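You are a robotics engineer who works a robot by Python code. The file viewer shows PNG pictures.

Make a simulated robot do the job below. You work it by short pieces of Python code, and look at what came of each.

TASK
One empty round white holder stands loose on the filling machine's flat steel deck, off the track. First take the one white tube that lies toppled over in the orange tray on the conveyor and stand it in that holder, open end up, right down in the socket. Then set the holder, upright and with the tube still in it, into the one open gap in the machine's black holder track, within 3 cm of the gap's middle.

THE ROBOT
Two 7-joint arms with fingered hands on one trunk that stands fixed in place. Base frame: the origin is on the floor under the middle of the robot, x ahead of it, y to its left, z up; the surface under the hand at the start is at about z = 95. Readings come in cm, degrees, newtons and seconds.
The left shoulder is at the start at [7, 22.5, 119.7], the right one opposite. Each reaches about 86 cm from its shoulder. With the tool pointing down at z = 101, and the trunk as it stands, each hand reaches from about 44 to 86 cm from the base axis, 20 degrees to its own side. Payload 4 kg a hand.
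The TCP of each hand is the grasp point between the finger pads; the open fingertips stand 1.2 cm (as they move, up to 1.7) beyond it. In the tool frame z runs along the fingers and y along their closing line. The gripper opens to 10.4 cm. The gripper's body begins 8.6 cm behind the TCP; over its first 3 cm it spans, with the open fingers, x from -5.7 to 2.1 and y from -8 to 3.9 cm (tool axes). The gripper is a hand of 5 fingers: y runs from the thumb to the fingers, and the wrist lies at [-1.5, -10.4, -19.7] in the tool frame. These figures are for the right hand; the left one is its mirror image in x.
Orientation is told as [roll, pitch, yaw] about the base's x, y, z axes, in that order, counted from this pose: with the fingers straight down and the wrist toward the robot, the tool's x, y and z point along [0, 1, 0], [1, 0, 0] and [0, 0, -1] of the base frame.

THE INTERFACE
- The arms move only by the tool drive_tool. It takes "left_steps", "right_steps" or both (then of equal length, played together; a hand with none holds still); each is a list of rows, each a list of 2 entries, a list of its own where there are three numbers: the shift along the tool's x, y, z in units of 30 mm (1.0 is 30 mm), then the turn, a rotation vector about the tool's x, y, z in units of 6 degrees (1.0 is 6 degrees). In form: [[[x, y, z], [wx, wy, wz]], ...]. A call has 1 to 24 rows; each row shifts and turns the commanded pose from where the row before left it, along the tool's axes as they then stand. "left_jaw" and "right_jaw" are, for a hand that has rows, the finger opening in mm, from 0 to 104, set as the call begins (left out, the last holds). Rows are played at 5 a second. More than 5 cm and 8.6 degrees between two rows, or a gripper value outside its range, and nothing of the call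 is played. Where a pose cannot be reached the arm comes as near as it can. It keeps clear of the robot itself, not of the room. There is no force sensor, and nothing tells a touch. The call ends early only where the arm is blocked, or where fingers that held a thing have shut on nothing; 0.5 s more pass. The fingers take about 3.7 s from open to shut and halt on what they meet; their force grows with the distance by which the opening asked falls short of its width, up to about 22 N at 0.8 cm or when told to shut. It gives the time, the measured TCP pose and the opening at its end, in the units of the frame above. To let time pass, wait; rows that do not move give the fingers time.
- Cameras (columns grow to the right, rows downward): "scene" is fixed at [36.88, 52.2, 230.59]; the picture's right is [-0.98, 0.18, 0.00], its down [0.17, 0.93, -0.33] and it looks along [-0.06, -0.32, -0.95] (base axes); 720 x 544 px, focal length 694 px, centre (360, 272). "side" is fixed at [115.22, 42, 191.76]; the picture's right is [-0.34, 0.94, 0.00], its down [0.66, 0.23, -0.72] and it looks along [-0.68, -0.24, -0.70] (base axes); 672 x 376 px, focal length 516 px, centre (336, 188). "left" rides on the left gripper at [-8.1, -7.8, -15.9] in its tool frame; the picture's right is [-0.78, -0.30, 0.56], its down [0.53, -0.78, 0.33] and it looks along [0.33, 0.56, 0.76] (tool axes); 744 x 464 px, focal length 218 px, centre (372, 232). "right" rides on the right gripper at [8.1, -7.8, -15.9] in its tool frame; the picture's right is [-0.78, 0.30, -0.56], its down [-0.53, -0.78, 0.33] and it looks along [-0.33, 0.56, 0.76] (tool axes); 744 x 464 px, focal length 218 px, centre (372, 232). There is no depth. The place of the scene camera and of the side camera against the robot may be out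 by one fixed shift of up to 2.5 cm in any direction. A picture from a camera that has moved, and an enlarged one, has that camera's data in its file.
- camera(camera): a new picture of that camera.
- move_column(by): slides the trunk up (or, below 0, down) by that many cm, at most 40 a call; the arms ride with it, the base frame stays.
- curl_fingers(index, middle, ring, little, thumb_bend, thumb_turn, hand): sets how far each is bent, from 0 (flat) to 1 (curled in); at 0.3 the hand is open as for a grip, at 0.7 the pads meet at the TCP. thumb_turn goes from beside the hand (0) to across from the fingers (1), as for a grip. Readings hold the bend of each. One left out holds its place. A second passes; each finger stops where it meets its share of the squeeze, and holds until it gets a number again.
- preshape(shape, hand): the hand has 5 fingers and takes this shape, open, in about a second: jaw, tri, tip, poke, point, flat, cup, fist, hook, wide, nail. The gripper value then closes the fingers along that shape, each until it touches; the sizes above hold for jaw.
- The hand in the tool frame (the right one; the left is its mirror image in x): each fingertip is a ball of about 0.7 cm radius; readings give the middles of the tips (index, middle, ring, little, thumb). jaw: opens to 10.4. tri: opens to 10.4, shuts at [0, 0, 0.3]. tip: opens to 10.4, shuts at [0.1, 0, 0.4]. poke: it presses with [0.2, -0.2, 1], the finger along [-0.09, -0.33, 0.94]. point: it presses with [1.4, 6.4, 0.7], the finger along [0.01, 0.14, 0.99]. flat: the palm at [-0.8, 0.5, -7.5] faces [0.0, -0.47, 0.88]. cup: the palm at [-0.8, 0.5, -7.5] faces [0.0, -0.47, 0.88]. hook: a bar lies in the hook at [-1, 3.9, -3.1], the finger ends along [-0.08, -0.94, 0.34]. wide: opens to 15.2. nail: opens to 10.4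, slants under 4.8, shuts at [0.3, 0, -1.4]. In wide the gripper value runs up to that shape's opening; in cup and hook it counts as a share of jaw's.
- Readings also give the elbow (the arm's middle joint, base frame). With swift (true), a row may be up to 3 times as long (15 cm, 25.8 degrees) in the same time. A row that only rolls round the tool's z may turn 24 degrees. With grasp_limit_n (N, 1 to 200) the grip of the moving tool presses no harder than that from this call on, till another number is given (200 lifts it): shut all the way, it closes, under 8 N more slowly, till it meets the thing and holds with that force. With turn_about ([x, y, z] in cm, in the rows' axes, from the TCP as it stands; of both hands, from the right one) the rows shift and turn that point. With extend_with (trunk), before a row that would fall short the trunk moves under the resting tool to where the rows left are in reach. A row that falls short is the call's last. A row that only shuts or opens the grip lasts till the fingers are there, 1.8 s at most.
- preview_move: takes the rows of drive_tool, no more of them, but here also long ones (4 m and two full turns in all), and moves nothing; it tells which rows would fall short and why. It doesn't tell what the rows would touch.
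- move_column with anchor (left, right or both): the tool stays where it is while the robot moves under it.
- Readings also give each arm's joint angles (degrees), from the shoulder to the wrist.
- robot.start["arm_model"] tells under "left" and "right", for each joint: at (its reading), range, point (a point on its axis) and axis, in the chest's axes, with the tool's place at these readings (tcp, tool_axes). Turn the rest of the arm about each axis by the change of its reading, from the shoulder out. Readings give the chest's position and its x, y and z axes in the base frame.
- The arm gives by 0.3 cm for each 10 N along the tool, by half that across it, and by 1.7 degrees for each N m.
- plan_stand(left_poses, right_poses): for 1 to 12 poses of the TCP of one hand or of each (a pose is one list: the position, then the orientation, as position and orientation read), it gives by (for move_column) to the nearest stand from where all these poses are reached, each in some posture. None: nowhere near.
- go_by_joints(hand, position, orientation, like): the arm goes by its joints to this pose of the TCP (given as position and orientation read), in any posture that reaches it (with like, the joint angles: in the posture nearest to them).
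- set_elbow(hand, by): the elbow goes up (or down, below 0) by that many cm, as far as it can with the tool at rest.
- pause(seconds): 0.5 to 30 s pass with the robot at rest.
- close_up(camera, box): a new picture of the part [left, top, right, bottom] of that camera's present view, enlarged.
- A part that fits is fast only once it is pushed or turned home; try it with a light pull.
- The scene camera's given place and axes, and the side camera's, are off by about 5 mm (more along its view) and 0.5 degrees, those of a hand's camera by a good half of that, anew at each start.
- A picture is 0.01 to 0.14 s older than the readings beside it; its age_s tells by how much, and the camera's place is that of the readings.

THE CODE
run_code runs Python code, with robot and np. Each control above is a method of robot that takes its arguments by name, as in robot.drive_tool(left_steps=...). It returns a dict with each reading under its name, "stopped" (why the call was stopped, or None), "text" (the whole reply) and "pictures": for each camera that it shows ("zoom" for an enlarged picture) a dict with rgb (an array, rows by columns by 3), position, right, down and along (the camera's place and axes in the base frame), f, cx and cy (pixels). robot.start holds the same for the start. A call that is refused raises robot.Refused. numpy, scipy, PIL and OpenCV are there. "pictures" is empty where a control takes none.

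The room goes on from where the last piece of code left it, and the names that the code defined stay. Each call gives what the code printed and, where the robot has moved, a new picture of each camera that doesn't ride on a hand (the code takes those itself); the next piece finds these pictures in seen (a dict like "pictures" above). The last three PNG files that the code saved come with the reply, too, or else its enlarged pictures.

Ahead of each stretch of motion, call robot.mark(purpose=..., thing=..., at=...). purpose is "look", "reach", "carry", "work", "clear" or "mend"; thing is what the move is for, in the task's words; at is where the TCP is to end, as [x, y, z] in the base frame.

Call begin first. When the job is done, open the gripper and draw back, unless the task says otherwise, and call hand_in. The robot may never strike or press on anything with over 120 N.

Request:
begin()

```text
The code runs in /workdir/runs/start0.
time: 0.0
left_position: [52.67, 19.91, 121.68]
left_orientation: [0.0, 0.1, 0.1]
left_grip_width: 10.36
left_shape: jaw
left_bend: [0.3, 0.3, 0.3, 0.3, 0.3, 0.97]
left_fingertips: [[-0.62, 5.83, 0.27], [1.11, 5.91, 0.37], [2.76, 5.98, 0.0], [4.34, 5.61, -1.9], [0.04, -5.85, 0.24]]
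left_joint angles: [86.5, 38.2, -42.5, 107.0, 63.5, -115.2, 49.5]
left_elbow: [33.97, 41.81, 119.41]
right_position: [49.31, -26.78, 121.32]
right_orientation: [-0.1, 0.0, 0.0]
right_grip_width: 10.36
right_shape: jaw
right_bend: [0.3, 0.3, 0.3, 0.3, 0.3, 0.97]
right_fingertips: [[0.54, 5.79, 0.35], [-1.06, 5.95, 0.38], [-2.84, 5.94, 0.01], [-4.29, 5.7, -1.78], [0.02, -5.85, 0.2]]
right_joint angles: [84.7, 52.1, -39.4, 112.7, -108.3, 112.1, -134.2]
right_elbow: [28.38, -47.85, 119.42]
trunk travel left (down, up): [-69.2, 24.8]
chest position: [0.05, 0.08, 119.73]
chest axes: [[1.0, 0.0, -0.0002], [0.0, 1.0, 0.0], [0.0002, 0.0, 1.0]]
at 0 s; pictures: scene, side
```

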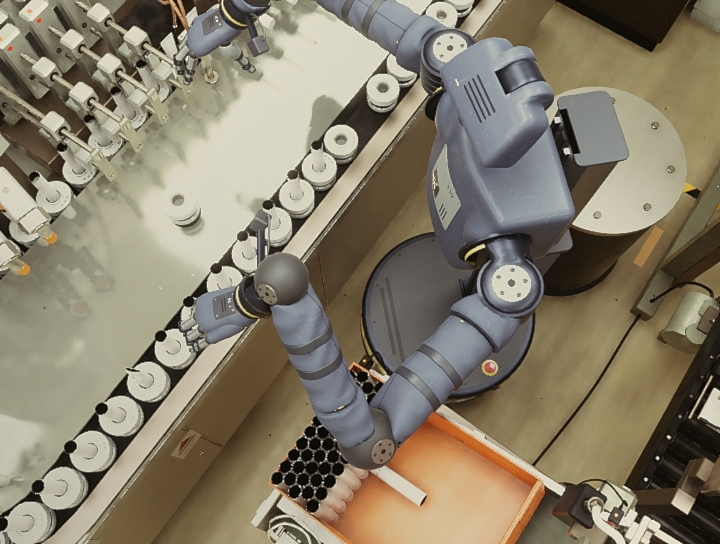

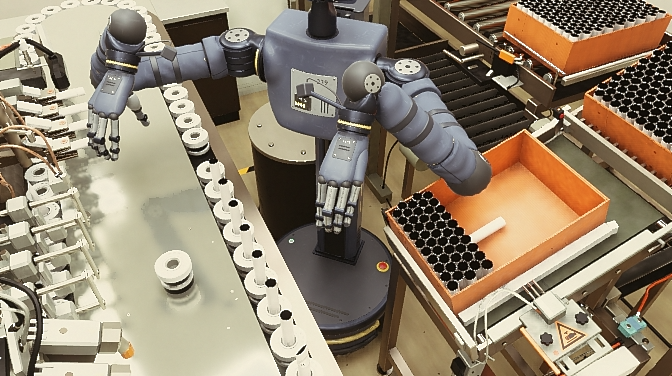

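```python
from PIL import Image
import json
print(robot.start.keys())
for k,v in robot.start['pictures'].items():
    print(k,{a:b for a,b in v.items() if a!='rgb'})
print(robot.start['arm_model'])
def save(p,name):
    Image.fromarray(p['rgb'].astype(np.uint8)).save(name)
Z={}
def zoom(cam,box,name):
    r=robot.close_up(camera=cam,box=box)
    p=r['pictures']['zoom']; Z[name]=p; save(p,name+'.png')
    print(name,p['rgb'].shape,{a:b for a,b in p.items() if a!='rgb'})
    return p
zoom('scene',[330,420,450,520],'s_tube')
zoom('side',[440,190,540,270],'d_tube')
zoom('scene',[260,340,570,544],'s_tray')
```

```text
dict_keys(['stopped', 'text', 'time', 'left_position', 'left_orientation', 'left_grip_width', 'left_shape', 'left_bend', 'left_fingertips', 'left_joint angles', 'left_elbow', 'right_position', 'right_orientation', 'right_grip_width', 'right_shape', 'right_bend', 'right_fingertips', 'right_joint angles', 'right_elbow', 'trunk travel left (down, up)', 'chest position', 'chest axes', 'pictures', 'arm_model'])
scene {'position': array([ 36.88,  52.2 , 230.59]), 'right': array([-0.9838,  0.1793,  0.    ]), 'down': array([ 0.1696,  0.9304, -0.3251]), 'along': array([-0.0583, -0.3198, -0.9457]), 'f': 693.5, 'cx': 360.0, 'cy': 272.0, 'age_s': 0.072}
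right {'position': array([ 41.48, -18.85, 137.32]), 'right': array([ 0.2963, -0.7762,  0.5565]), 'down': array([-0.7774, -0.5345, -0.3317]), 'along': array([ 0.5549, -0.3344, -0.7618]), 'f': 218.3, 'cx': 372.0, 'cy': 232.0, 'age_s': 0.017}
left {'position': array([ 44.96,  11.68, 137.64]), 'right': array([-0.297 , -0.7766, -0.5555]), 'down': array([-0.7771,  0.5347, -0.332 ]), 'along': array([ 0.5549,  0.3331, -0.7623]), 'f': 218.3, 'cx': 372.0, 'cy': 232.0, 'age_s': 0.014}
side {'position': array([115.22,  42.  , 191.76]), 'right': array([-0.3362,  0.9418,  0.    ]), 'down': array([ 0.6564,  0.2343, -0.7171]), 'along': array([-0.6753, -0.2411, -0.697 ]), 'f': 516.5, 'cx': 336.0, 'cy': 188.0, 'age_s': 0.113}
{'left': {'at': [86.51, 38.2, -42.54, 106.95, 63.5, -115.17, 49.53], 'range': [[-66.0, 170.0], [-23.0, 147.0], [-147.0, 147.0], [2.0, 144.0], [-164.0, 164.0], [-115.0, 115.0], [-172.0, 172.0]], 'point': [[6.98, 15.5, 0.01], [6.98, 22.5, 0.01], [14.74, 28.62, -0.47], [33.79, 41.85, -0.15], [37.67, 35.89, 7.05], [42.17, 21.38, 21.66], [45.48, 21.38, 17.27]], 'axis': [[0.0, -1.0, 0.0], [0.0608, 0.0, 0.9982], [-0.7844, -0.6184, 0.0478], [0.4137, -0.5791, -0.7025], [-0.2133, 0.6885, -0.6931], [-0.6075, -0.6491, -0.4578], [-0.6018, -0.0001, 0.7986]], 'slides': [False, False, False, False, False, False, False], 'tcp': [52.61, 19.88, 1.94], 'tool_axes': [[-0.0001, 1.0, 0.0], [1.0, 0.0001, 0.0], [0.0, 0.0, -1.0]]}, 'right': {'at': [84.7, 52.06, -39.41, 112.68, -108.33, 112.08, -134.21], 'range': [[-66.0, 170.0], [-23.0, 147.0], [-147.0, 147.0], [2.0, 144.0], [-164.0, 164.0], [-115.0, 115.0], [-172.0, 172.0]], 'point': [[6.98, -15.5, 0.01], [6.98, -22.5, 0.01], [13.04, -30.3, -0.55], [28.32, -47.74, -0.42], [32.76, -42.31, 6.87], [38.87, -28.31, 21.4], [42.18, -28.31, 17.01]],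 'axis': [[0.0, -1.0, 0.0], [-0.0922, 0.0, -0.9957], [0.6122, -0.7886, -0.0567], [-0.5482, -0.4751, 0.6883], [0.2897, 0.6642, 0.6891], [-0.5723, 0.6973, -0.4315], [0.6019, -0.0001, -0.7985]], 'slides': [False, False, False, False, False, False, False], 'tcp': [49.32, -26.81, 1.68], 'tool_axes': [[0.0001, 1.0, 0.0], [1.0, -0.0001, 0.0002], [0.0002, 0.0, -1.0]]}}
s_tube (544, 720, 3) {'position': array([ 36.88,  52.2 , 230.59]), 'right': array([-0.9838,  0.1793,  0.    ]), 'down': array([ 0.1696,  0.9304, -0.3251]), 'along': array([-0.0583, -0.3198, -0.9457]), 'f': 3772.4, 'cx': 196.8, 'cy': -805.1, 'age_s': 0.072}
d_tube (376, 672, 3) {'position': array([115.22,  42.  , 191.76]), 'right': array([-0.3362,  0.9418,  0.    ]), 'down': array([ 0.6564,  0.2343, -0.7171]), 'along': array([-0.6753, -0.2411, -0.697 ]), 'f': 2427.7, 'cx': -387.8, 'cy': -9.4, 'age_s': 0.113}
s_tray (544, 720, 3) {'position': array([ 36.88,  52.2 , 230.59]), 'right': array([-0.9838,  0.1793,  0.    ]), 'down': array([ 0.1696,  0.9304, -0.3251]), 'along': array([-0.0583, -0.3198, -0.9457]), 'f': 1610.6, 'cx': 232.3, 'cy': -87.7, 'age_s': 0.072}
at 0 s; pictures: s_tube.png, d_tube.png, s_tray.png
```

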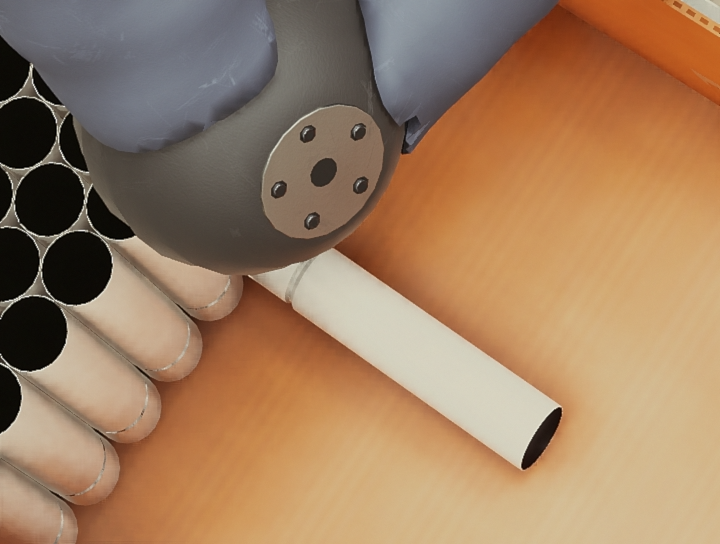

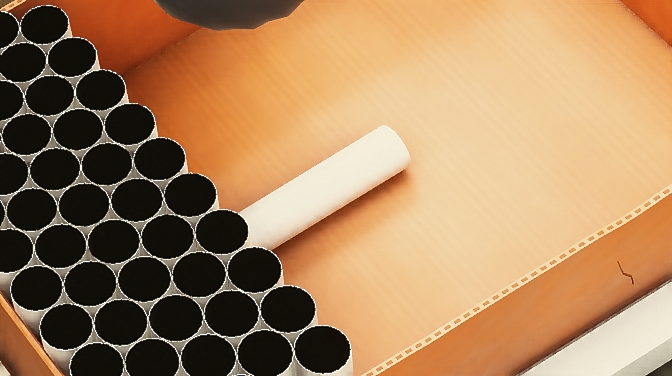

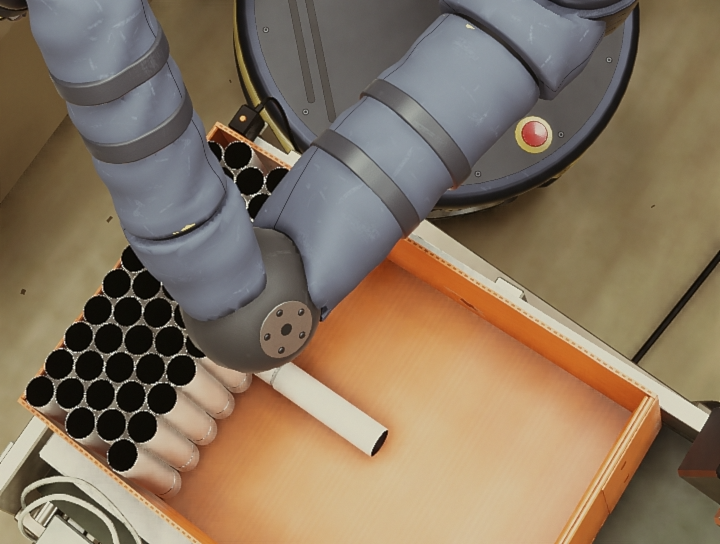

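```python
zoom('scene',[140,170,230,240],'s_hold')
zoom('side',[130,235,230,305],'d_hold')
zoom('scene',[290,55,440,195],'s_gap')
```

```text
s_hold (544, 720, 3) {'position': array([ 36.88,  52.2 , 230.59]), 'right': array([-0.9838,  0.1793,  0.    ]), 'down': array([ 0.1696,  0.9304, -0.3251]), 'along': array([-0.0583, -0.3198, -0.9457]), 'f': 5389.1, 'cx': 1720.0, 'cy': 792.7, 'age_s': 0.072}
d_hold (376, 672, 3) {'position': array([115.22,  42.  , 191.76]), 'right': array([-0.3362,  0.9418,  0.    ]), 'down': array([ 0.6564,  0.2343, -0.7171]), 'along': array([-0.6753, -0.2411, -0.697 ]), 'f': 2774.5, 'cx': 1173.9, 'cy': -252.5, 'age_s': 0.113}
s_gap (544, 720, 3) {'position': array([ 36.88,  52.2 , 230.59]), 'right': array([-0.9838,  0.1793,  0.    ]), 'down': array([ 0.1696,  0.9304, -0.3251]), 'along': array([-0.0583, -0.3198, -0.9457]), 'f': 2694.6, 'cx': 340.6, 'cy': 843.2, 'age_s': 0.072}
at 0 s; pictures: s_hold.png, d_hold.png, s_gap.png
```

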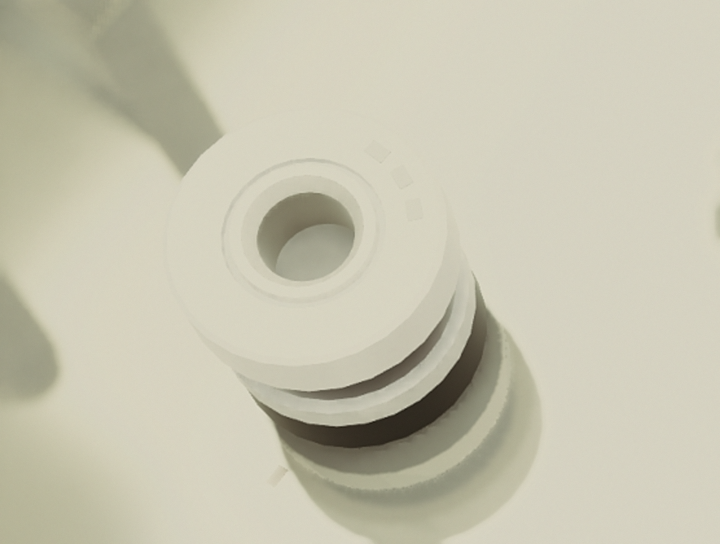

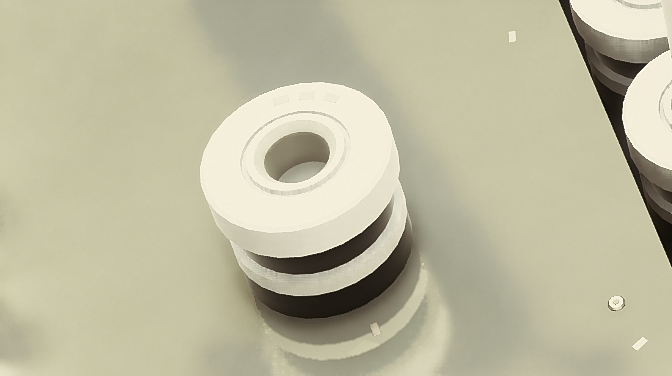

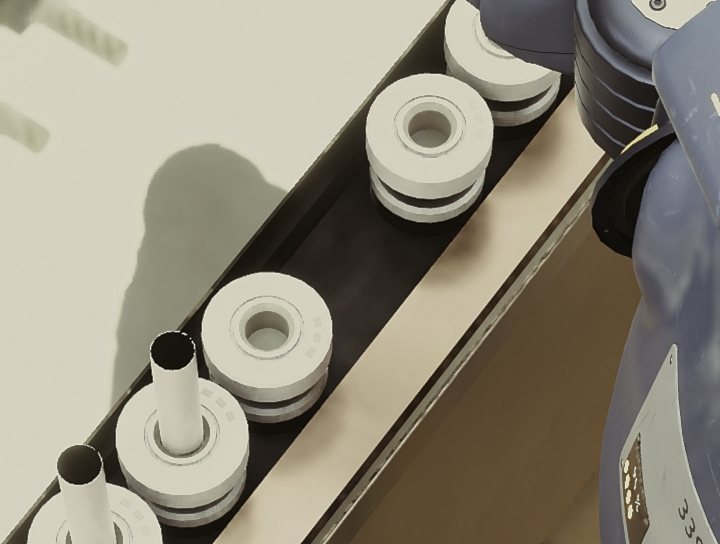

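```python
zoom('side',[150,105,290,235],'d_gap')
for h in ['left','right']:
    p=robot.camera(camera=h)['pictures'][h]; Z[h+'0']=p; save(p,h+'0.png')
```

```text
d_gap (376, 672, 3) {'position': array([115.22,  42.  , 191.76]), 'right': array([-0.3362,  0.9418,  0.    ]), 'down': array([ 0.6564,  0.2343, -0.7171]), 'along': array([-0.6753, -0.2411, -0.697 ]), 'f': 1494.0, 'cx': 671.5, 'cy': 240.1, 'age_s': 0.113}
at 0 s; pictures: d_gap.png, left0.png, right0.png
```

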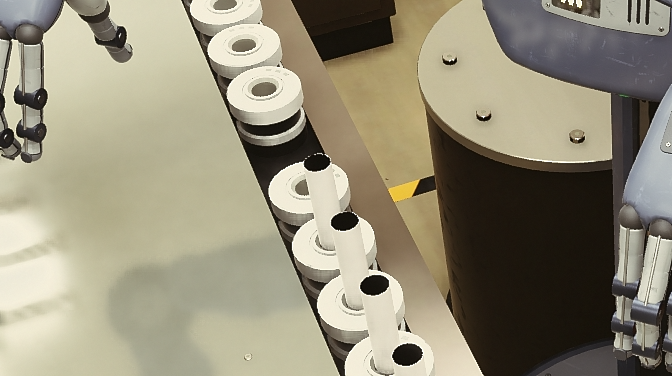

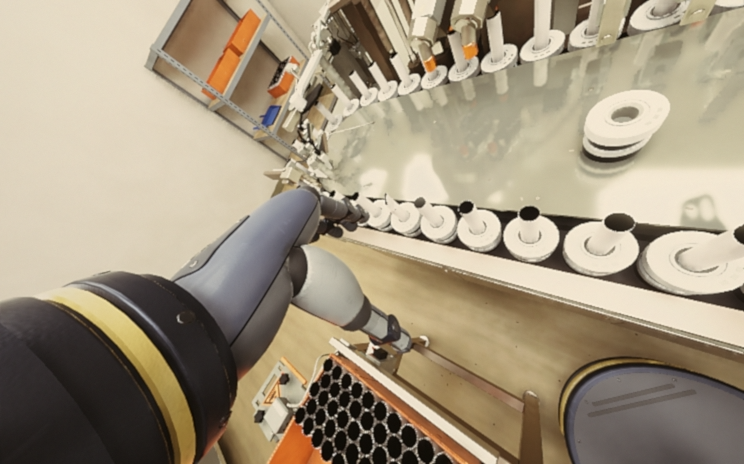

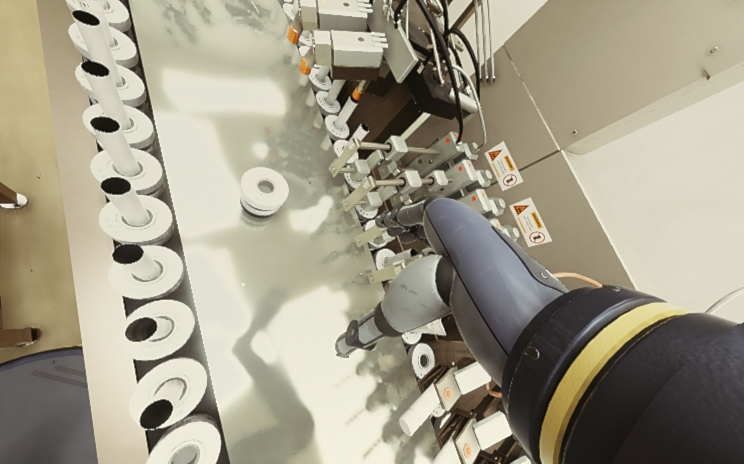

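```python
zoom('left',[565,80,689,170],'l_hold')
zoom('right',[205,155,329,232],'r_hold')
zoom('right',[60,220,260,464],'r_track')
```

```text
l_hold (464, 744, 3) {'position': array([ 44.96,  11.68, 137.64]), 'right': array([-0.297 , -0.7766, -0.5555]), 'down': array([-0.7771,  0.5347, -0.332 ]), 'along': array([ 0.5549,  0.3331, -0.7623]), 'f': 1125.5, 'cx': -942.7, 'cy': 783.6, 'age_s': 0.014}
r_hold (464, 744, 3) {'position': array([ 41.48, -18.85, 137.32]), 'right': array([ 0.2963, -0.7762,  0.5565]), 'down': array([-0.7774, -0.5345, -0.3317]), 'along': array([ 0.5549, -0.3344, -0.7618]), 'f': 1309.9, 'cx': 1002.0, 'cy': 463.0, 'age_s': 0.017}
r_track (464, 744, 3) {'position': array([ 41.48, -18.85, 137.32]), 'right': array([ 0.2963, -0.7762,  0.5565]), 'down': array([-0.7774, -0.5345, -0.3317]), 'along': array([ 0.5549, -0.3344, -0.7618]), 'f': 415.2, 'cx': 707.4, 'cy': 22.8, 'age_s': 0.017}
at 0 s; pictures: l_hold.png, r_hold.png, r_track.png
```

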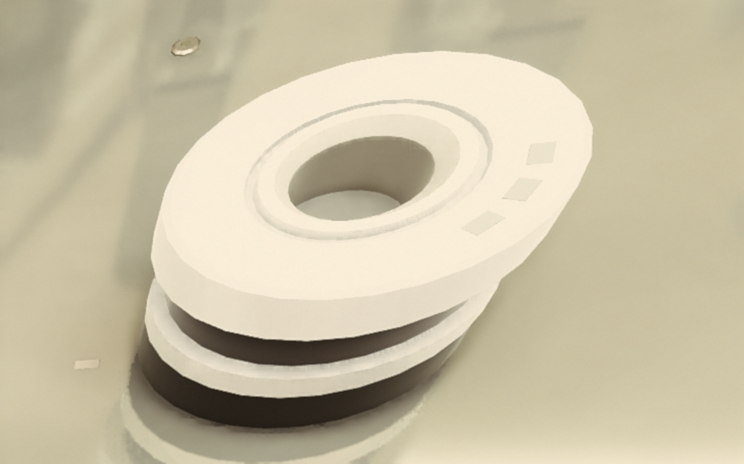

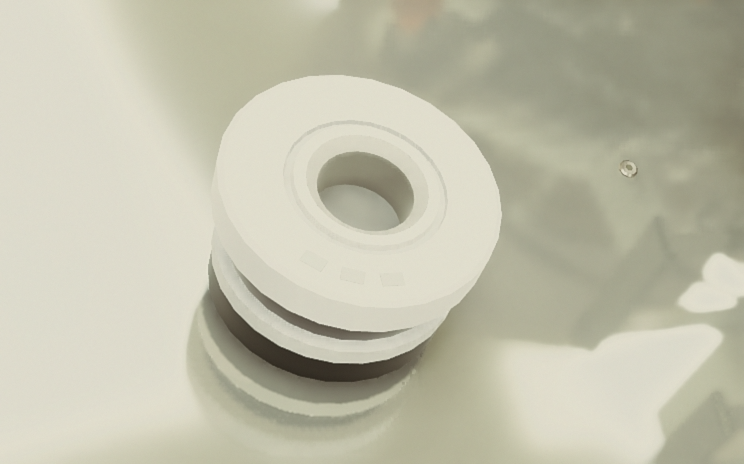

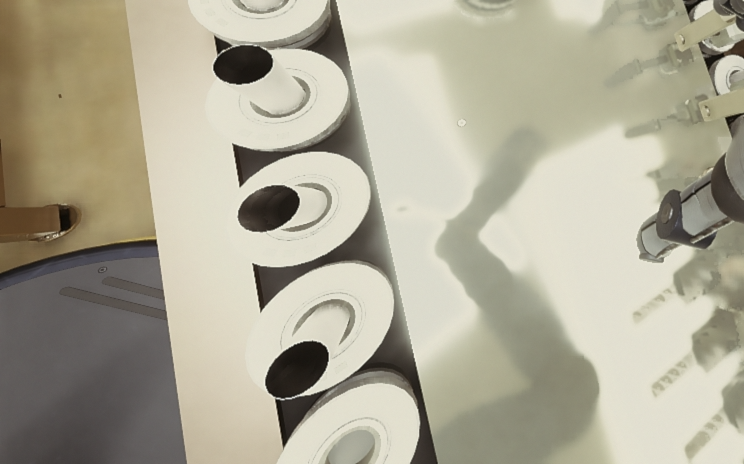

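```python
for k,v in robot.start['pictures'].items(): Z[k+'_st']=v
def ray(p,u,v):
    if isinstance(p,str): p=Z[p]
    d=p['along']+p['right']*(u-p['cx'])/p['f']+p['down']*(v-p['cy'])/p['f']
    return np.array(p['position'],float),d/np.linalg.norm(d)
def tri(*obs):
    A=np.zeros((3,3));b=np.zeros(3);R=[]
    for o in obs:
        c,d=ray(*o);M=np.eye(3)-np.outer(d,d);A+=M;b+=M@c;R.append((c,M))
    x=np.linalg.solve(A,b)
    return x.round(2),[round(float(np.linalg.norm(M@(x-c))),2) for c,M in R]
def onz(p,u,v,z):
    c,d=ray(p,u,v);return c+d*(z-c[2])/d[2]
def proj(p,X):
    if isinstance(p,str): p=Z[p]
    d=np.asarray(X,float)-p['position']
    w=d@p['along']
    return np.stack([p['cx']+p['f']*(d@p['right'])/w,p['cy']+p['f']*(d@p['down'])/w],-1)
print('fixed',tri(('s_hold',302.5,231),('d_hold',295,153)))
print('hand',tri(('l_hold',369.5,169.5),('r_hold',366,185)))
print('mark fixed',tri(('s_hold',402,177),('d_hold',306,96)))
print('mark hand',tri(('l_hold',521,189),('r_hold',353,276)))
# tube tops
print(tri(('s_gap',173,351),('d_gap',317,162)))
print(tri(('s_gap',80,465),('d_gap',345,221)))
print('holders',tri(('s_gap',267,327),('d_gap',308,185)),tri(('s_gap',429,125),('d_gap',264,88)))
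print('tube end',tri(('s_tube',542,438),('d_tube',397,145)))
```

```text
fixed (array([ 62.68, -13.57, 102.53]), [0.55, 0.55])
hand (array([ 62.9 , -13.15, 102.15]), [0.3, 0.3])
mark fixed (array([ 59.99, -14.73, 102.47]), [0.6, 0.6])
mark hand (array([ 60.4 , -14.34, 101.94]), [0.33, 0.33])
(array([ 33.02, -19.45, 105.42]), [0.8, 0.8])
(array([ 38.79, -13.66, 105.39]), [0.71, 0.71])
holders (array([ 27.23, -25.39,  95.98]), [0.84, 0.84]) (array([ 15.68, -36.96,  95.94]), [0.92, 0.92])
tube end (array([ 25.52,  52.03, 101.95]), [0.57, 0.57])
at 0 s; pictures: none, as the robot has not moved
```

```python
import cv2
SZ={'scene':(720,544),'side':(672,376),'left':(744,464),'right':(744,464)}
def mosaic(cam,name,n=4):
    W,H=SZ[cam]; w,h=W//n,H//n
    img=np.zeros((H*n,W*n,3),np.uint8)
    for i in range(n):
        for j in range(n):
            p=robot.close_up(camera=cam,box=[j*w,i*h,(j+1)*w,(i+1)*h])['pictures']['zoom']
            img[i*H:(i+1)*H,j*W:(j+1)*W]=p['rgb']
            if i==0 and j==0: q=dict(p)
    q['rgb']=img; Z[name]=q
    print(name,q['f'],q['cx'],q['cy'])
    return q
for c,n in [('scene','S'),('side','D'),('left','L'),('right','R')]: mosaic(c,n)
def blobs(name,thr=45,amin=150,amax=20000):
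    g=cv2.GaussianBlur(Z[name]['rgb'].max(2),(3,3),0)
    m=(g<thr).astype(np.uint8)
    m=cv2.morphologyEx(m,cv2.MORPH_OPEN,np.ones((3,3),np.uint8))
    cs,_=cv2.findContours(m,cv2.RETR_LIST,cv2.CHAIN_APPROX_NONE)
    out=[]
    for c in cs:
        a=cv2.contourArea(c)
        if amin<a<amax and len(c)>=5:
            (x,y),(A,B),t=cv2.fitEllipse(c)
            if abs(a/(np.pi*A*B/4)-1)<0.03 and min(A,B)/max(A,B)>0.35: out.append((x+.5,y+.5,A,B))
    return out
BL={}
for n,t in [('S',45),('D',45),('L',70),('R',70)]:
    BL[n]=blobs(n,t); print(n,len(BL[n]))
def crop(name,box,out,scale=1,pts=None,lines=None):
    im=Z[name]['rgb'].astype(np.uint8).copy()
    l,t,r,b=box
    im=np.ascontiguousarray(im[t:b,l:r])
    if scale!=1: im=cv2.resize(im,None,fx=scale,fy=scale,interpolation=cv2.INTER_AREA if scale<1 else cv2.INTER_CUBIC)
    if pts is not None:
        for i,p in enumerate(pts):
            q=(int((p[0]-l)*scale),int((p[1]-t)*scale))
            cv2.circle(im,q,2,(255,0,0),-1); cv2.putText(im,str(i),(q[0]-8,q[1]-4),0,0.45,(0,255,0),1)
    if lines is not None:
        for L in lines:
            q=((np.asarray(L)-[l,t])*scale*16-8).astype(np.int32)
            cv2.polylines(im,[q],False,(255,0,0),1,cv2.LINE_AA,4)
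    Image.fromarray(im).save(out)
crop('S',[1000,1400,2300,2176],'a.png',1,BL['S'])
crop('D',[1480,480,2560,1340],'b.png',1,BL['D'])
crop('L',[950,1300,1950,1856],'c.png',1,BL['L'])
```

```text
S 2773.8 1440.0 1088.0
D 2066.1 1344.0 752.0
L 873.3 1488.0 928.0
R 873.3 1488.0 928.0
S 35
D 129
L 37
R 8
at 0 s; pictures: a.png, b.png, c.png
```

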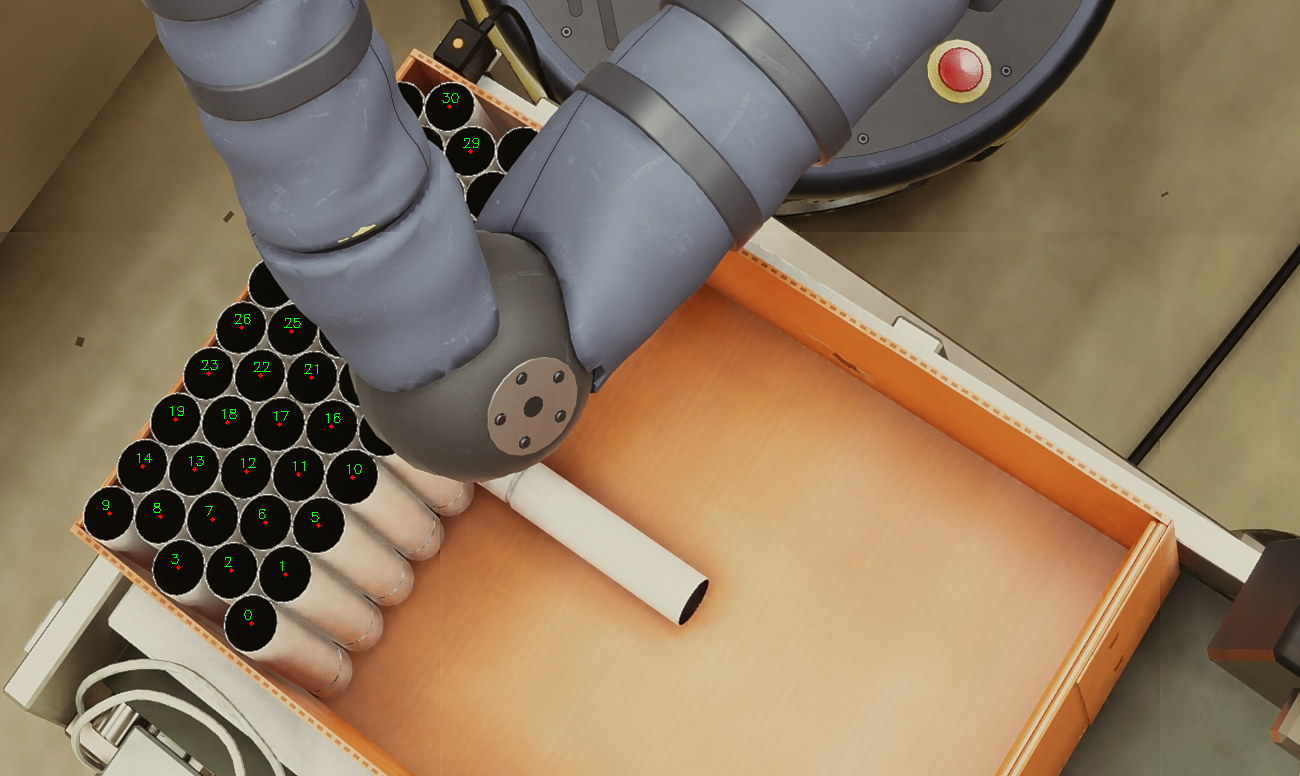

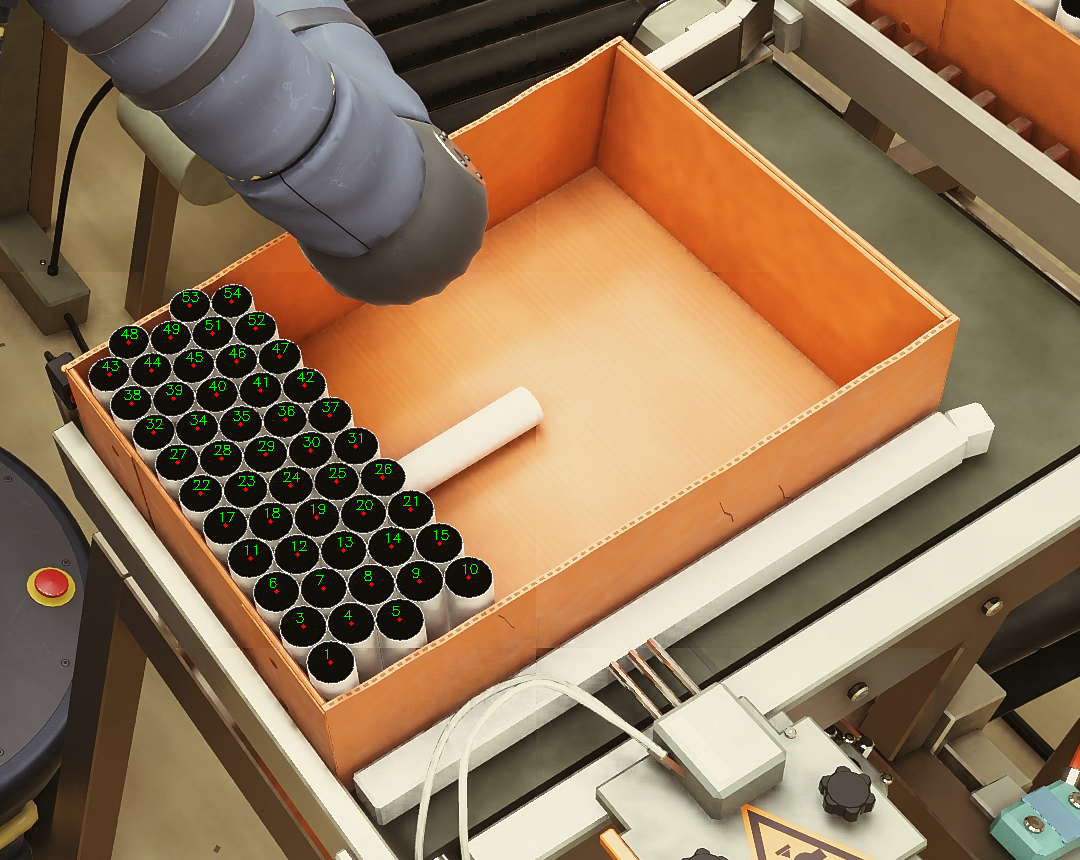

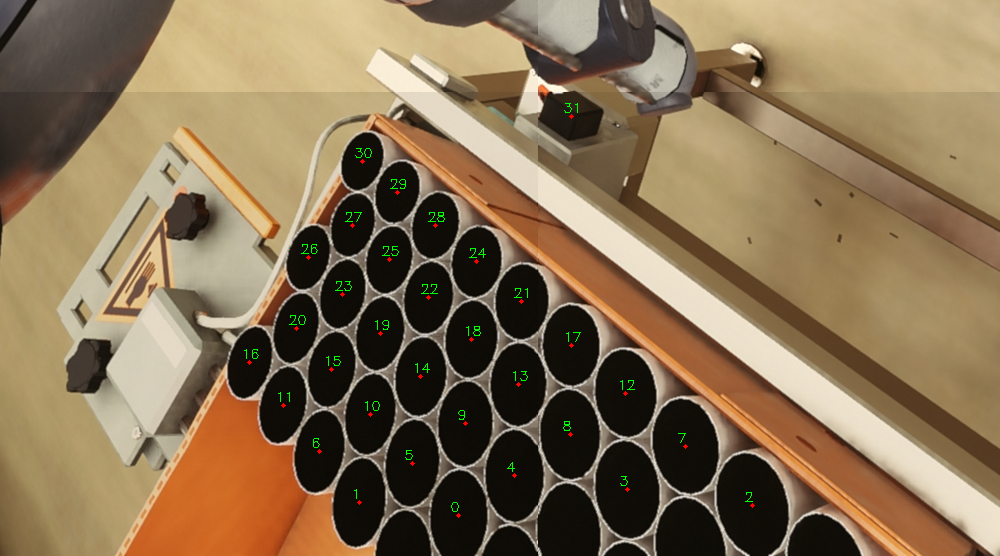

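```python
crop('S',[0,0,2000,2176],'a.png',0.55,BL['S'])
crop('D',[400,200,1500,1504],'b.png',0.8,BL['D'])
crop('L',[1400,300,2976,1300],'c.png',0.7,BL['L'])
for n in 'SDLR':
    for i,b in enumerate(BL[n]):
        X=onz(n,b[0],b[1],105.2)
        if abs((X[0]-X[1])-52.4)<5: print(n,i,np.round(b,1),X.round(1))
```

```text
S 20 [ 281.4 1788.    46.3   53.8] [ 85.1  32.7 105.2]
S 32 [ 643.2 1345.1   43.5   48.3] [ 67.7  15.6 105.2]
S 33 [977.6 948.7  23.8  40.3] [ 50.   -1.3 105.2]
S 34 [1072.3  819.8   39.    43.5] [ 44.5  -7.3 105.2]
D 0 [1143.7 1261.4   37.6   45.8] [ 67.6  14.8 105.2]
D 2 [1082.6 1132.9   34.    42.2] [ 61.8   8.9 105.2]
D 16 [1028.4 1016.2   31.    41.1] [ 56.    3.  105.2]
D 33 [978.6 910.6  27.8  39.4] [ 50.1  -2.8 105.2]
D 50 [933.3 814.3  25.3  37.4] [ 44.3  -8.7 105.2]
D 55 [892.  726.2  22.9  36.1] [ 38.5 -14.6 105.2]
D 56 [853.9 645.1  20.7  34.8] [ 32.6 -20.5 105.2]
L 32 [2474.8  893.4   66.7  119. ] [ 50.9  -1.6 105.2]
L 33 [2117.3  854.    60.7   82.7] [ 56.6   3.9 105.2]
L 34 [1678.   818.8   24.8   42.8] [ 67.6  15.4 105.2]
L 35 [1865.3  829.3   48.8   61.1] [ 62.3   9.6 105.2]
R 0 [ 625.1 1657.4   92.9  151.9] [ 33.7 -19.1 105.2]
R 1 [ 566.9 1318.6   87.1  132. ] [ 39.2 -13.6 105.2]
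R 2 [ 511.7 1016.3   80.   125.6] [ 44.8  -8.  105.2]
R 3 [463.6 744.5  70.3 120.7] [ 50.3  -2.4 105.2]
R 5 [420.3 498.7  61.2 118.6] [ 55.9   3.2 105.2]
R 6 [380.7 275.7  53.2 118. ] [ 61.5   8.8 105.2]
R 7 [344.7  72.2  46.3 117.5] [ 67.1  14.4 105.2]
at 0 s; pictures: a.png, b.png, c.png
```

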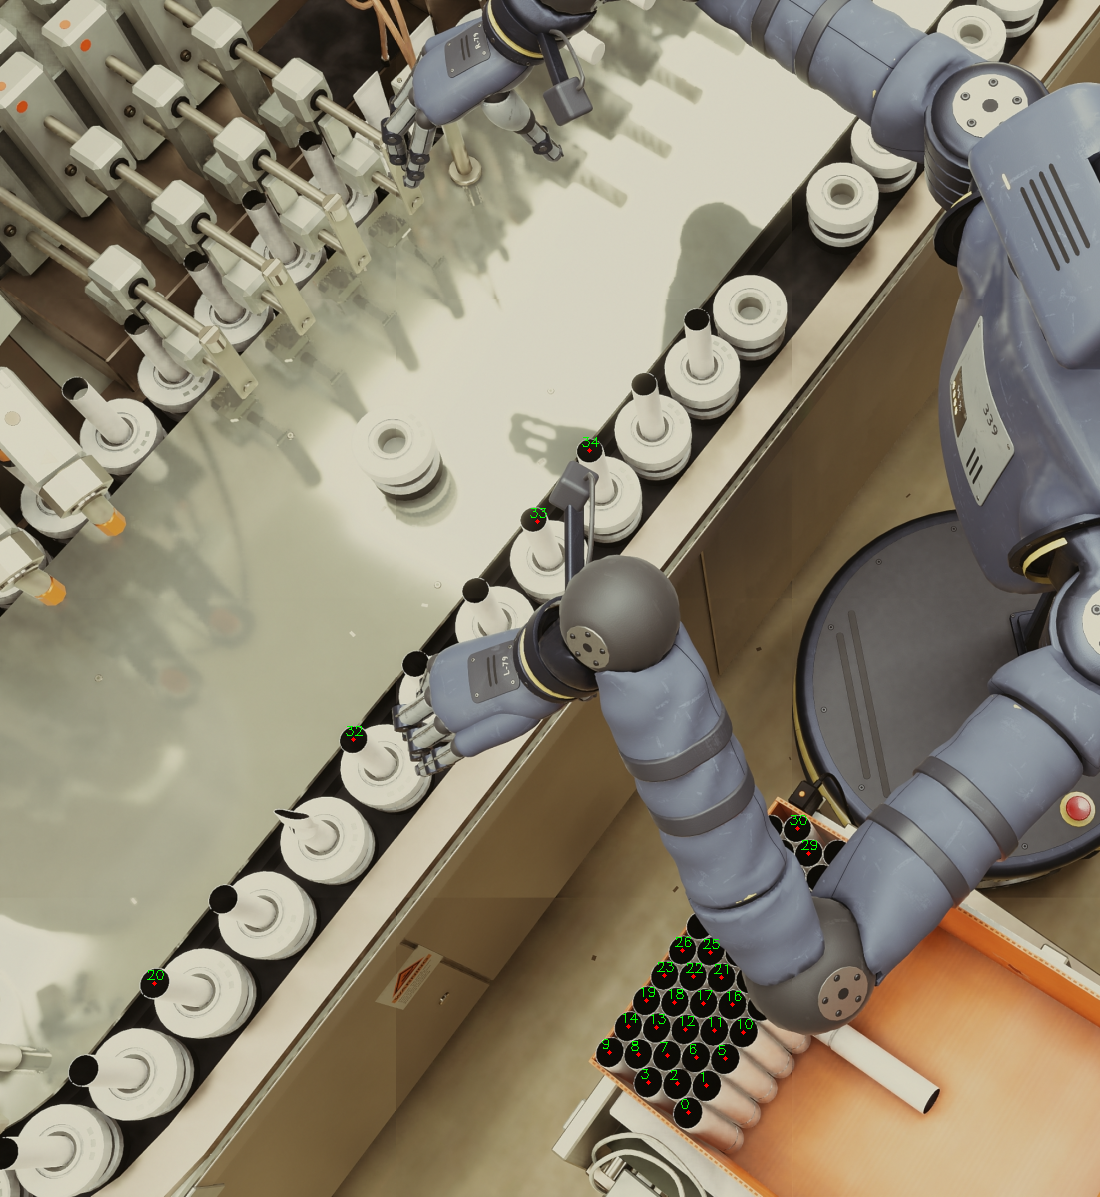

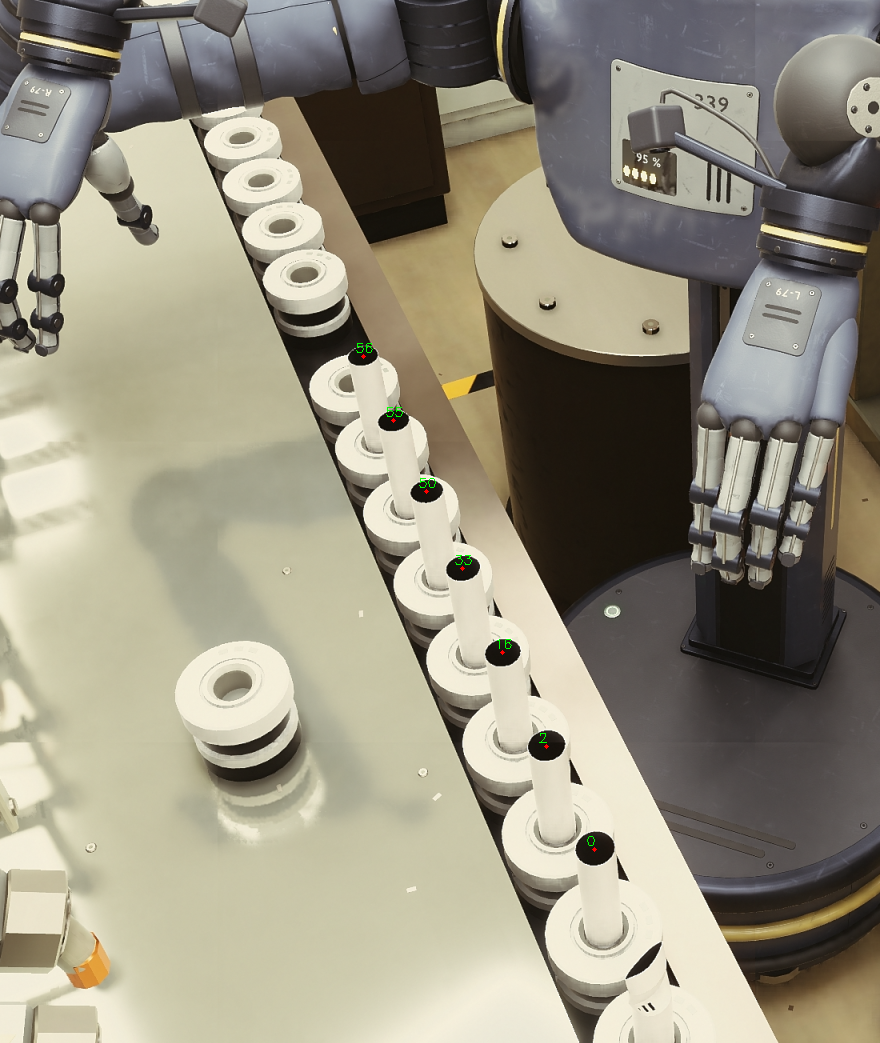

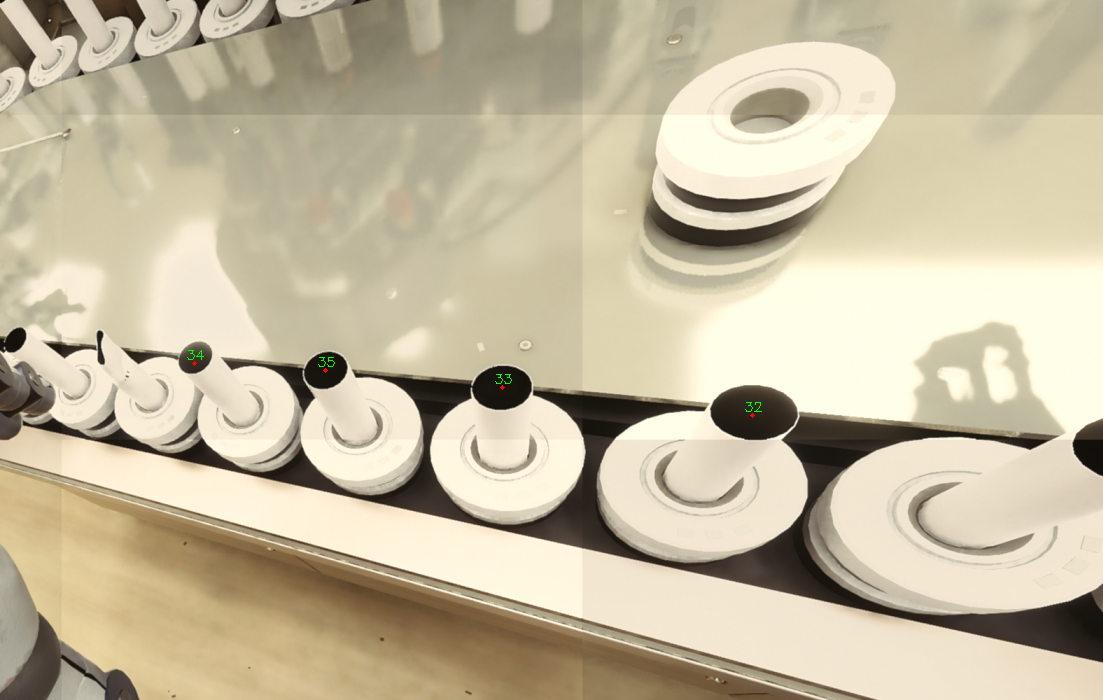

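```python
from scipy.optimize import least_squares
from scipy.spatial.transform import Rotation as Rot
def B(n,i): return (n,BL[n][i][0],BL[n][i][1])
tray=[[B('S',9),B('D',1),B('L',30)],[B('S',19),B('D',6),B('L',28)],[B('S',26),B('D',17),B('L',21)],[B('S',0),B('D',10),B('L',16)],[B('S',5),B('D',21),B('L',6)],[B('S',10),B('D',26),B('L',1)],[B('S',30),B('D',48)],[B('S',29),B('D',49)],[B('L',2),B('D',38)],[B('L',12),B('D',27)]]
track=[[B('S',32),B('D',0),B('R',7)],[B('D',2),B('L',35),B('R',6)],[B('D',16),B('L',33),B('R',5),('S',476/.55,590.5/.55)],[B('D',33),B('L',32),B('R',3),('S',533.5/.55,519.5/.55)],[B('S',34),B('D',50),B('R',2)],[B('D',55),B('R',1),('s_gap',80,465)],[B('D',56),B('R',0),('s_gap',173,351)]]
oth=[[('s_hold',302.5,231),('d_hold',295,153),('l_hold',369.5,169.5),('r_hold',366,185)],
 [('s_hold',402,177),('d_hold',306,96),('l_hold',521,189),('r_hold',353,276)],
 [('s_gap',267,327),('d_gap',308,185)],[('s_gap',429,124),('d_gap',264,88)],
 [('S',290.5/.55,435.5/.55),('D',400+91/.8,200+847.5/.8),('l_hold',186,46),('r_hold',628,168)],
 [('S',437.5/.55,585/.55),('d_hold',616.5,302.5),('L',1400+526/.7,300+345/.7)],
 [('S',551/.55,391/.55),('D',400+287/.8,200+570.5/.8),('r_track',461.5,122.5)],
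 [('S',1000+960,1400+69),('D',1480+51,480+583)]]
P=tray+track+oth
camof=lambda n:{'s':0,'d':1,'l':2,'r':3}[n[0].lower()]
def corr(p,c):
    q=dict(p);Rm=Rot.from_rotvec(np.radians(c[3:])).as_matrix()
    q['position']=p['position']+c[:3]
    for k in('right','down','along'): q[k]=Rm@p[k]
    return q
X0=np.array([tri(*o)[0] for o in P])
def res(x):
    C=x[:24].reshape(4,6).copy();sh=x[24:27];X=x[27:].reshape(-1,3)
    r=list((C/np.array([[.5,.5,.7,.4,.4,.4]]*2+[[.2,.2,.2,.3,.3,.3]]*2)).ravel())+list(sh/1.2)
    C[:2,:3]+=sh
    for o,Xi in zip(P,X):
        for n,u,v in o:
            p=corr(Z[n],C[camof(n)])
            r+=list((proj(p,Xi)-[u,v])/p['f']*np.linalg.norm(Xi-p['position'])/0.06)
    z=X[:len(tray),2];r+=list((z-z.mean())/.05)
    z=X[len(tray):len(tray)+len(track),2];r+=list((z-z.mean())/.05)
    return np.array(r)
s=least_squares(res,np.r_[np.zeros(27),X0.ravel()])
C=s.x[:24].reshape(4,6).copy();C[:2,:3]+=s.x[24:27]
np.set_printoptions(precision=2,suppress=True,linewidth=150)
print(C,s.cost,np.abs(s.fun[27:]).max());print(s.x[27:].reshape(-1,3))
ZR={k:v for k,v in Z.items()}
for k in list(Z):
    if k in 'SDLR' or k[1]=='_': Z[k]=corr(ZR[k],C[camof(k)])
print('tube end',tri(('s_tube',542,438),('d_tube',397,145)))
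print('tray corners',tri(('S',1072,1928),('D',1480+327,480+712),('L',950+372,1300+115)),tri(('S',1415,1449),('D',1480+62,480+368)),tri(('S',2172,1921),('D',1480+620,480+38)))
print('floor corner',tri(('S',2128,1950),('D',1480+597,480+166)))
```

```text
[[-1.99 -1.33 -7.58 -1.61 -1.45  0.52]
 [-4.75 -1.97 -4.65 -1.39 -1.08 -0.57]
 [-0.12 -0.46 -0.62 -2.36 -0.89  0.11]
 [ 0.21  0.5   0.76 -1.27 -1.23 -0.08]] 735.0993811200087 9.739164593714236
[[ 50.55  40.11 104.84]
 [ 47.34  36.89 104.89]
 [ 44.13  33.68 104.94]
 [ 45.1   45.74 105.69]
 [ 41.84  42.52 105.72]
 [ 40.21  40.91 105.73]
 [ 33.83  26.25 105.21]
 [ 33.16  28.33 105.3 ]
 [ 37.78  27.19 105.09]
 [ 40.98  30.37 105.05]
 [ 67.37  13.32 106.57]
 [ 61.93   7.91 106.52]
 [ 56.48   2.46 106.52]
 [ 51.05  -2.95 106.49]
 [ 45.58  -8.44 106.55]
 [ 40.15 -13.9  106.56]
 [ 34.71 -19.31 106.58]
 [ 62.65 -13.68 104.74]
 [ 60.21 -14.75 104.64]
 [ 29.57 -24.84  98.22]
 [ 18.82 -35.54  98.43]
 [ 73.   -18.93  99.03]
 [ 61.24  -2.26  98.1 ]
 [ 49.09 -19.33  98.44]
 [ -2.18  14.62  32.64]]
tube end (array([ 27.25,  47.72, 100.37]), [0.01, 0.01])
tray corners (array([ 52.3 ,  40.49, 102.82]), [0.03, 0.04, 0.02]) (array([ 34.82,  22.9 , 102.93]), [0.07, 0.07]) (array([  9.64,  48.27, 112.81]), [0.01, 0.01])
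floor corner (array([  9.51,  48.95, 103.19]), [0.12, 0.12])
at 0 s; pictures: none, as the robot has not moved
```

```python
Z.update(ZR)
def res(x):
    C=x[:24].reshape(4,6).copy();sh=x[24:27];X=x[27:].reshape(-1,3)
    r=list((C/np.array([[.5,.5,.7,.4,.4,.4]]*2+[[.2,.2,.2,.3,.3,.3]]*2)).ravel())+list(sh/1.2)
    C[:2,:3]+=sh
    for o,Xi in zip(P,X):
        for n,u,v in o:
            p=corr(ZR[n],C[camof(n)])
            r+=list((proj(p,Xi)-[u,v])/p['f']*np.linalg.norm(Xi-p['position'])/0.06)
    z=X[len(tray):len(tray)+len(track),2];r+=list((z-z.mean())/.05)
    return np.array(r)
s=least_squares(res,np.r_[np.zeros(27),X0.ravel()])
C=s.x[:24].reshape(4,6).copy();C[:2,:3]+=s.x[24:27]
XB=s.x[27:].reshape(-1,3)
print(C,s.cost,np.abs(s.fun[27:]).max());print(XB)
for k in list(Z):
    if k in 'SDLR' or k[1]=='_': Z[k]=corr(ZR[k],C[camof(k)])
print('tube end',tri(('s_tube',542,438),('d_tube',397,145)))
print('tray corners',tri(('S',1072,1928),('D',1480+327,480+712),('L',950+372,1300+115)),tri(('S',1415,1449),('D',1480+62,480+368)),tri(('S',2172,1921),('D',1480+620,480+38)))
print('floor corner',tri(('S',2128,1950),('D',1480+597,480+166)))
T=XB[:10];u,sv,vt=np.linalg.svd(T-T.mean(0));nt=vt[2]*np.sign(vt[2,2]);print('tray normal',nt*100,np.degrees(np.arccos(nt[2])),sv)
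```

```text
[[-0.05 -0.13 -0.86 -0.11 -0.06  0.42]
 [ 0.18 -0.37 -1.39  0.32 -0.1  -0.35]
 [-0.07 -0.02 -0.21  0.17  0.24  0.06]
 [ 0.07  0.03  0.23 -0.14 -0.09 -0.12]] 12.75142048761242 1.2043555026681403
[[ 50.27  44.17 103.62]
 [ 46.84  40.73 103.63]
 [ 43.4   37.3  103.63]
 [ 44.69  49.77 106.15]
 [ 41.24  46.34 106.15]
 [ 39.52  44.62 106.15]
 [ 32.57  29.25 104.25]
 [ 32.02  31.51 104.88]
 [ 36.51  30.44 103.61]
 [ 39.96  33.87 103.62]
 [ 68.13  15.4  104.29]
 [ 62.36   9.63 104.29]
 [ 56.58   3.86 104.29]
 [ 50.8   -1.88 104.26]
 [ 45.03  -7.67 104.28]
 [ 39.27 -13.44 104.27]
 [ 33.5  -19.18 104.29]
 [ 63.08 -13.2  101.74]
 [ 60.49 -14.33 101.64]
 [ 27.78 -25.02  95.02]
 [ 16.29 -36.53  95.03]
 [ 74.02 -18.61  95.13]
 [ 61.47  -0.84  95.11]
 [ 48.59 -19.05  95.13]
 [ -7.75  18.84  26.56]]
tube end (array([ 25.59,  52.16, 100.21]), [0.02, 0.02])
tray corners (array([ 52.16,  44.48, 102.12]), [0.1, 0.09, 0.02]) (array([ 33.61,  25.79, 101.84]), [0.08, 0.08]) (array([  7.28,  52.34, 113.81]), [0.07, 0.07])
floor corner (array([  6.88,  53.35, 103.59]), [0.07, 0.07])
tray normal [ 21.49 -21.54  95.26] 17.71676840006817 [26.33 10.83  0.02]
at 0 s; pictures: none, as the robot has not moved
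```

```python
def onplane(p,u,v,X,n):
    c,d=ray(p,u,v);return c+d*((X-c)@n)/(d@n)
E=np.array([25.59,52.16,100.21])
print('heights along normal: tube end',E@nt,'floor corner',np.array([6.88,53.35,103.59])@nt,'rim',np.array([7.28,52.34,113.81])@nt,np.array([52.16,44.48,102.12])@nt,'tops',XB[0]@nt)
a=onplane('s_tube',561,407,E,nt);b=onplane('s_tube',523,470,E,nt);print('dia',np.linalg.norm(a-b))
a2=onplane('s_tube',335,249,E,nt);b2=onplane('s_tube',294,308,E,nt);print('dia',np.linalg.norm(a2-b2),(a2+b2)/2)
ax=(a+b)/2-(a2+b2)/2;print(np.linalg.norm(ax));ax/=np.linalg.norm(ax);print('axis',ax*100,np.degrees(np.arctan2(ax[1],ax[0])),np.degrees(np.arcsin(ax[2])))
c=onplane('s_tube',248,276,E,nt);print('cap pt',c,(c-E)@ax,np.linalg.norm(np.cross(c-E,ax)))
def circ(c,r,n=(0,0,1),N=72):
    n=np.array(n,float);n/=np.linalg.norm(n);u=np.cross(n,[1,0,0.01]);u/=np.linalg.norm(u);v=np.cross(n,u)
    t=np.linspace(0,2*np.pi,N+1)[:,None];return np.array(c)+r*(np.cos(t)*u+np.sin(t)*v)
H=XB[17].copy()
for n,pts in [('r_hold',[(335,74),(501,215),(215,180)]),('l_hold',[(445,51),(592,130),(162,215)]),('d_hold',[(310,83),(200,178)])]:
    print(n,[round(np.linalg.norm(onz(n,*p,H[2]-.1)[:2]-H[:2]),2) for p in pts])
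def hl(n,H): return [proj(n,circ(H+[0,0,dz],r)) for dz,r in [(-.1,3.9),(-1.7,3.9),(-6.6,3.9),(-.5,1.35),(-2.4,1.35)]]
crop('l_hold',[0,0,744,464],'a.png',1.5,None,hl('l_hold',H))
crop('r_hold',[0,0,744,464],'b.png',1.5,None,hl('r_hold',H))
crop('S',[1150,200,1750,800],'c.png',2,None,hl('S',XB[19])+hl('S',XB[20]))
```

```text
heights along normal: tube end 89.7211111899971 floor corner 88.66294824536863 rim 98.70179144019095 98.90589591143771 tops 99.99627273495015
dia 2.344402743435067
dia 2.3761677065614935 [31.88 45.8  97.35]
9.37952087463089
axis [-67.02  67.69  30.43] 134.7119456899291 17.716641922493505
cap pt [34.06 45.31 96.75] -11.369478891544762 1.2015587164205055
r_hold [np.float64(3.68), np.float64(3.69), np.float64(3.75)]
l_hold [np.float64(3.63), np.float64(3.59), np.float64(3.81)]
d_hold [np.float64(3.52), np.float64(3.7)]
at 0 s; pictures: a.png, b.png, c.png
```

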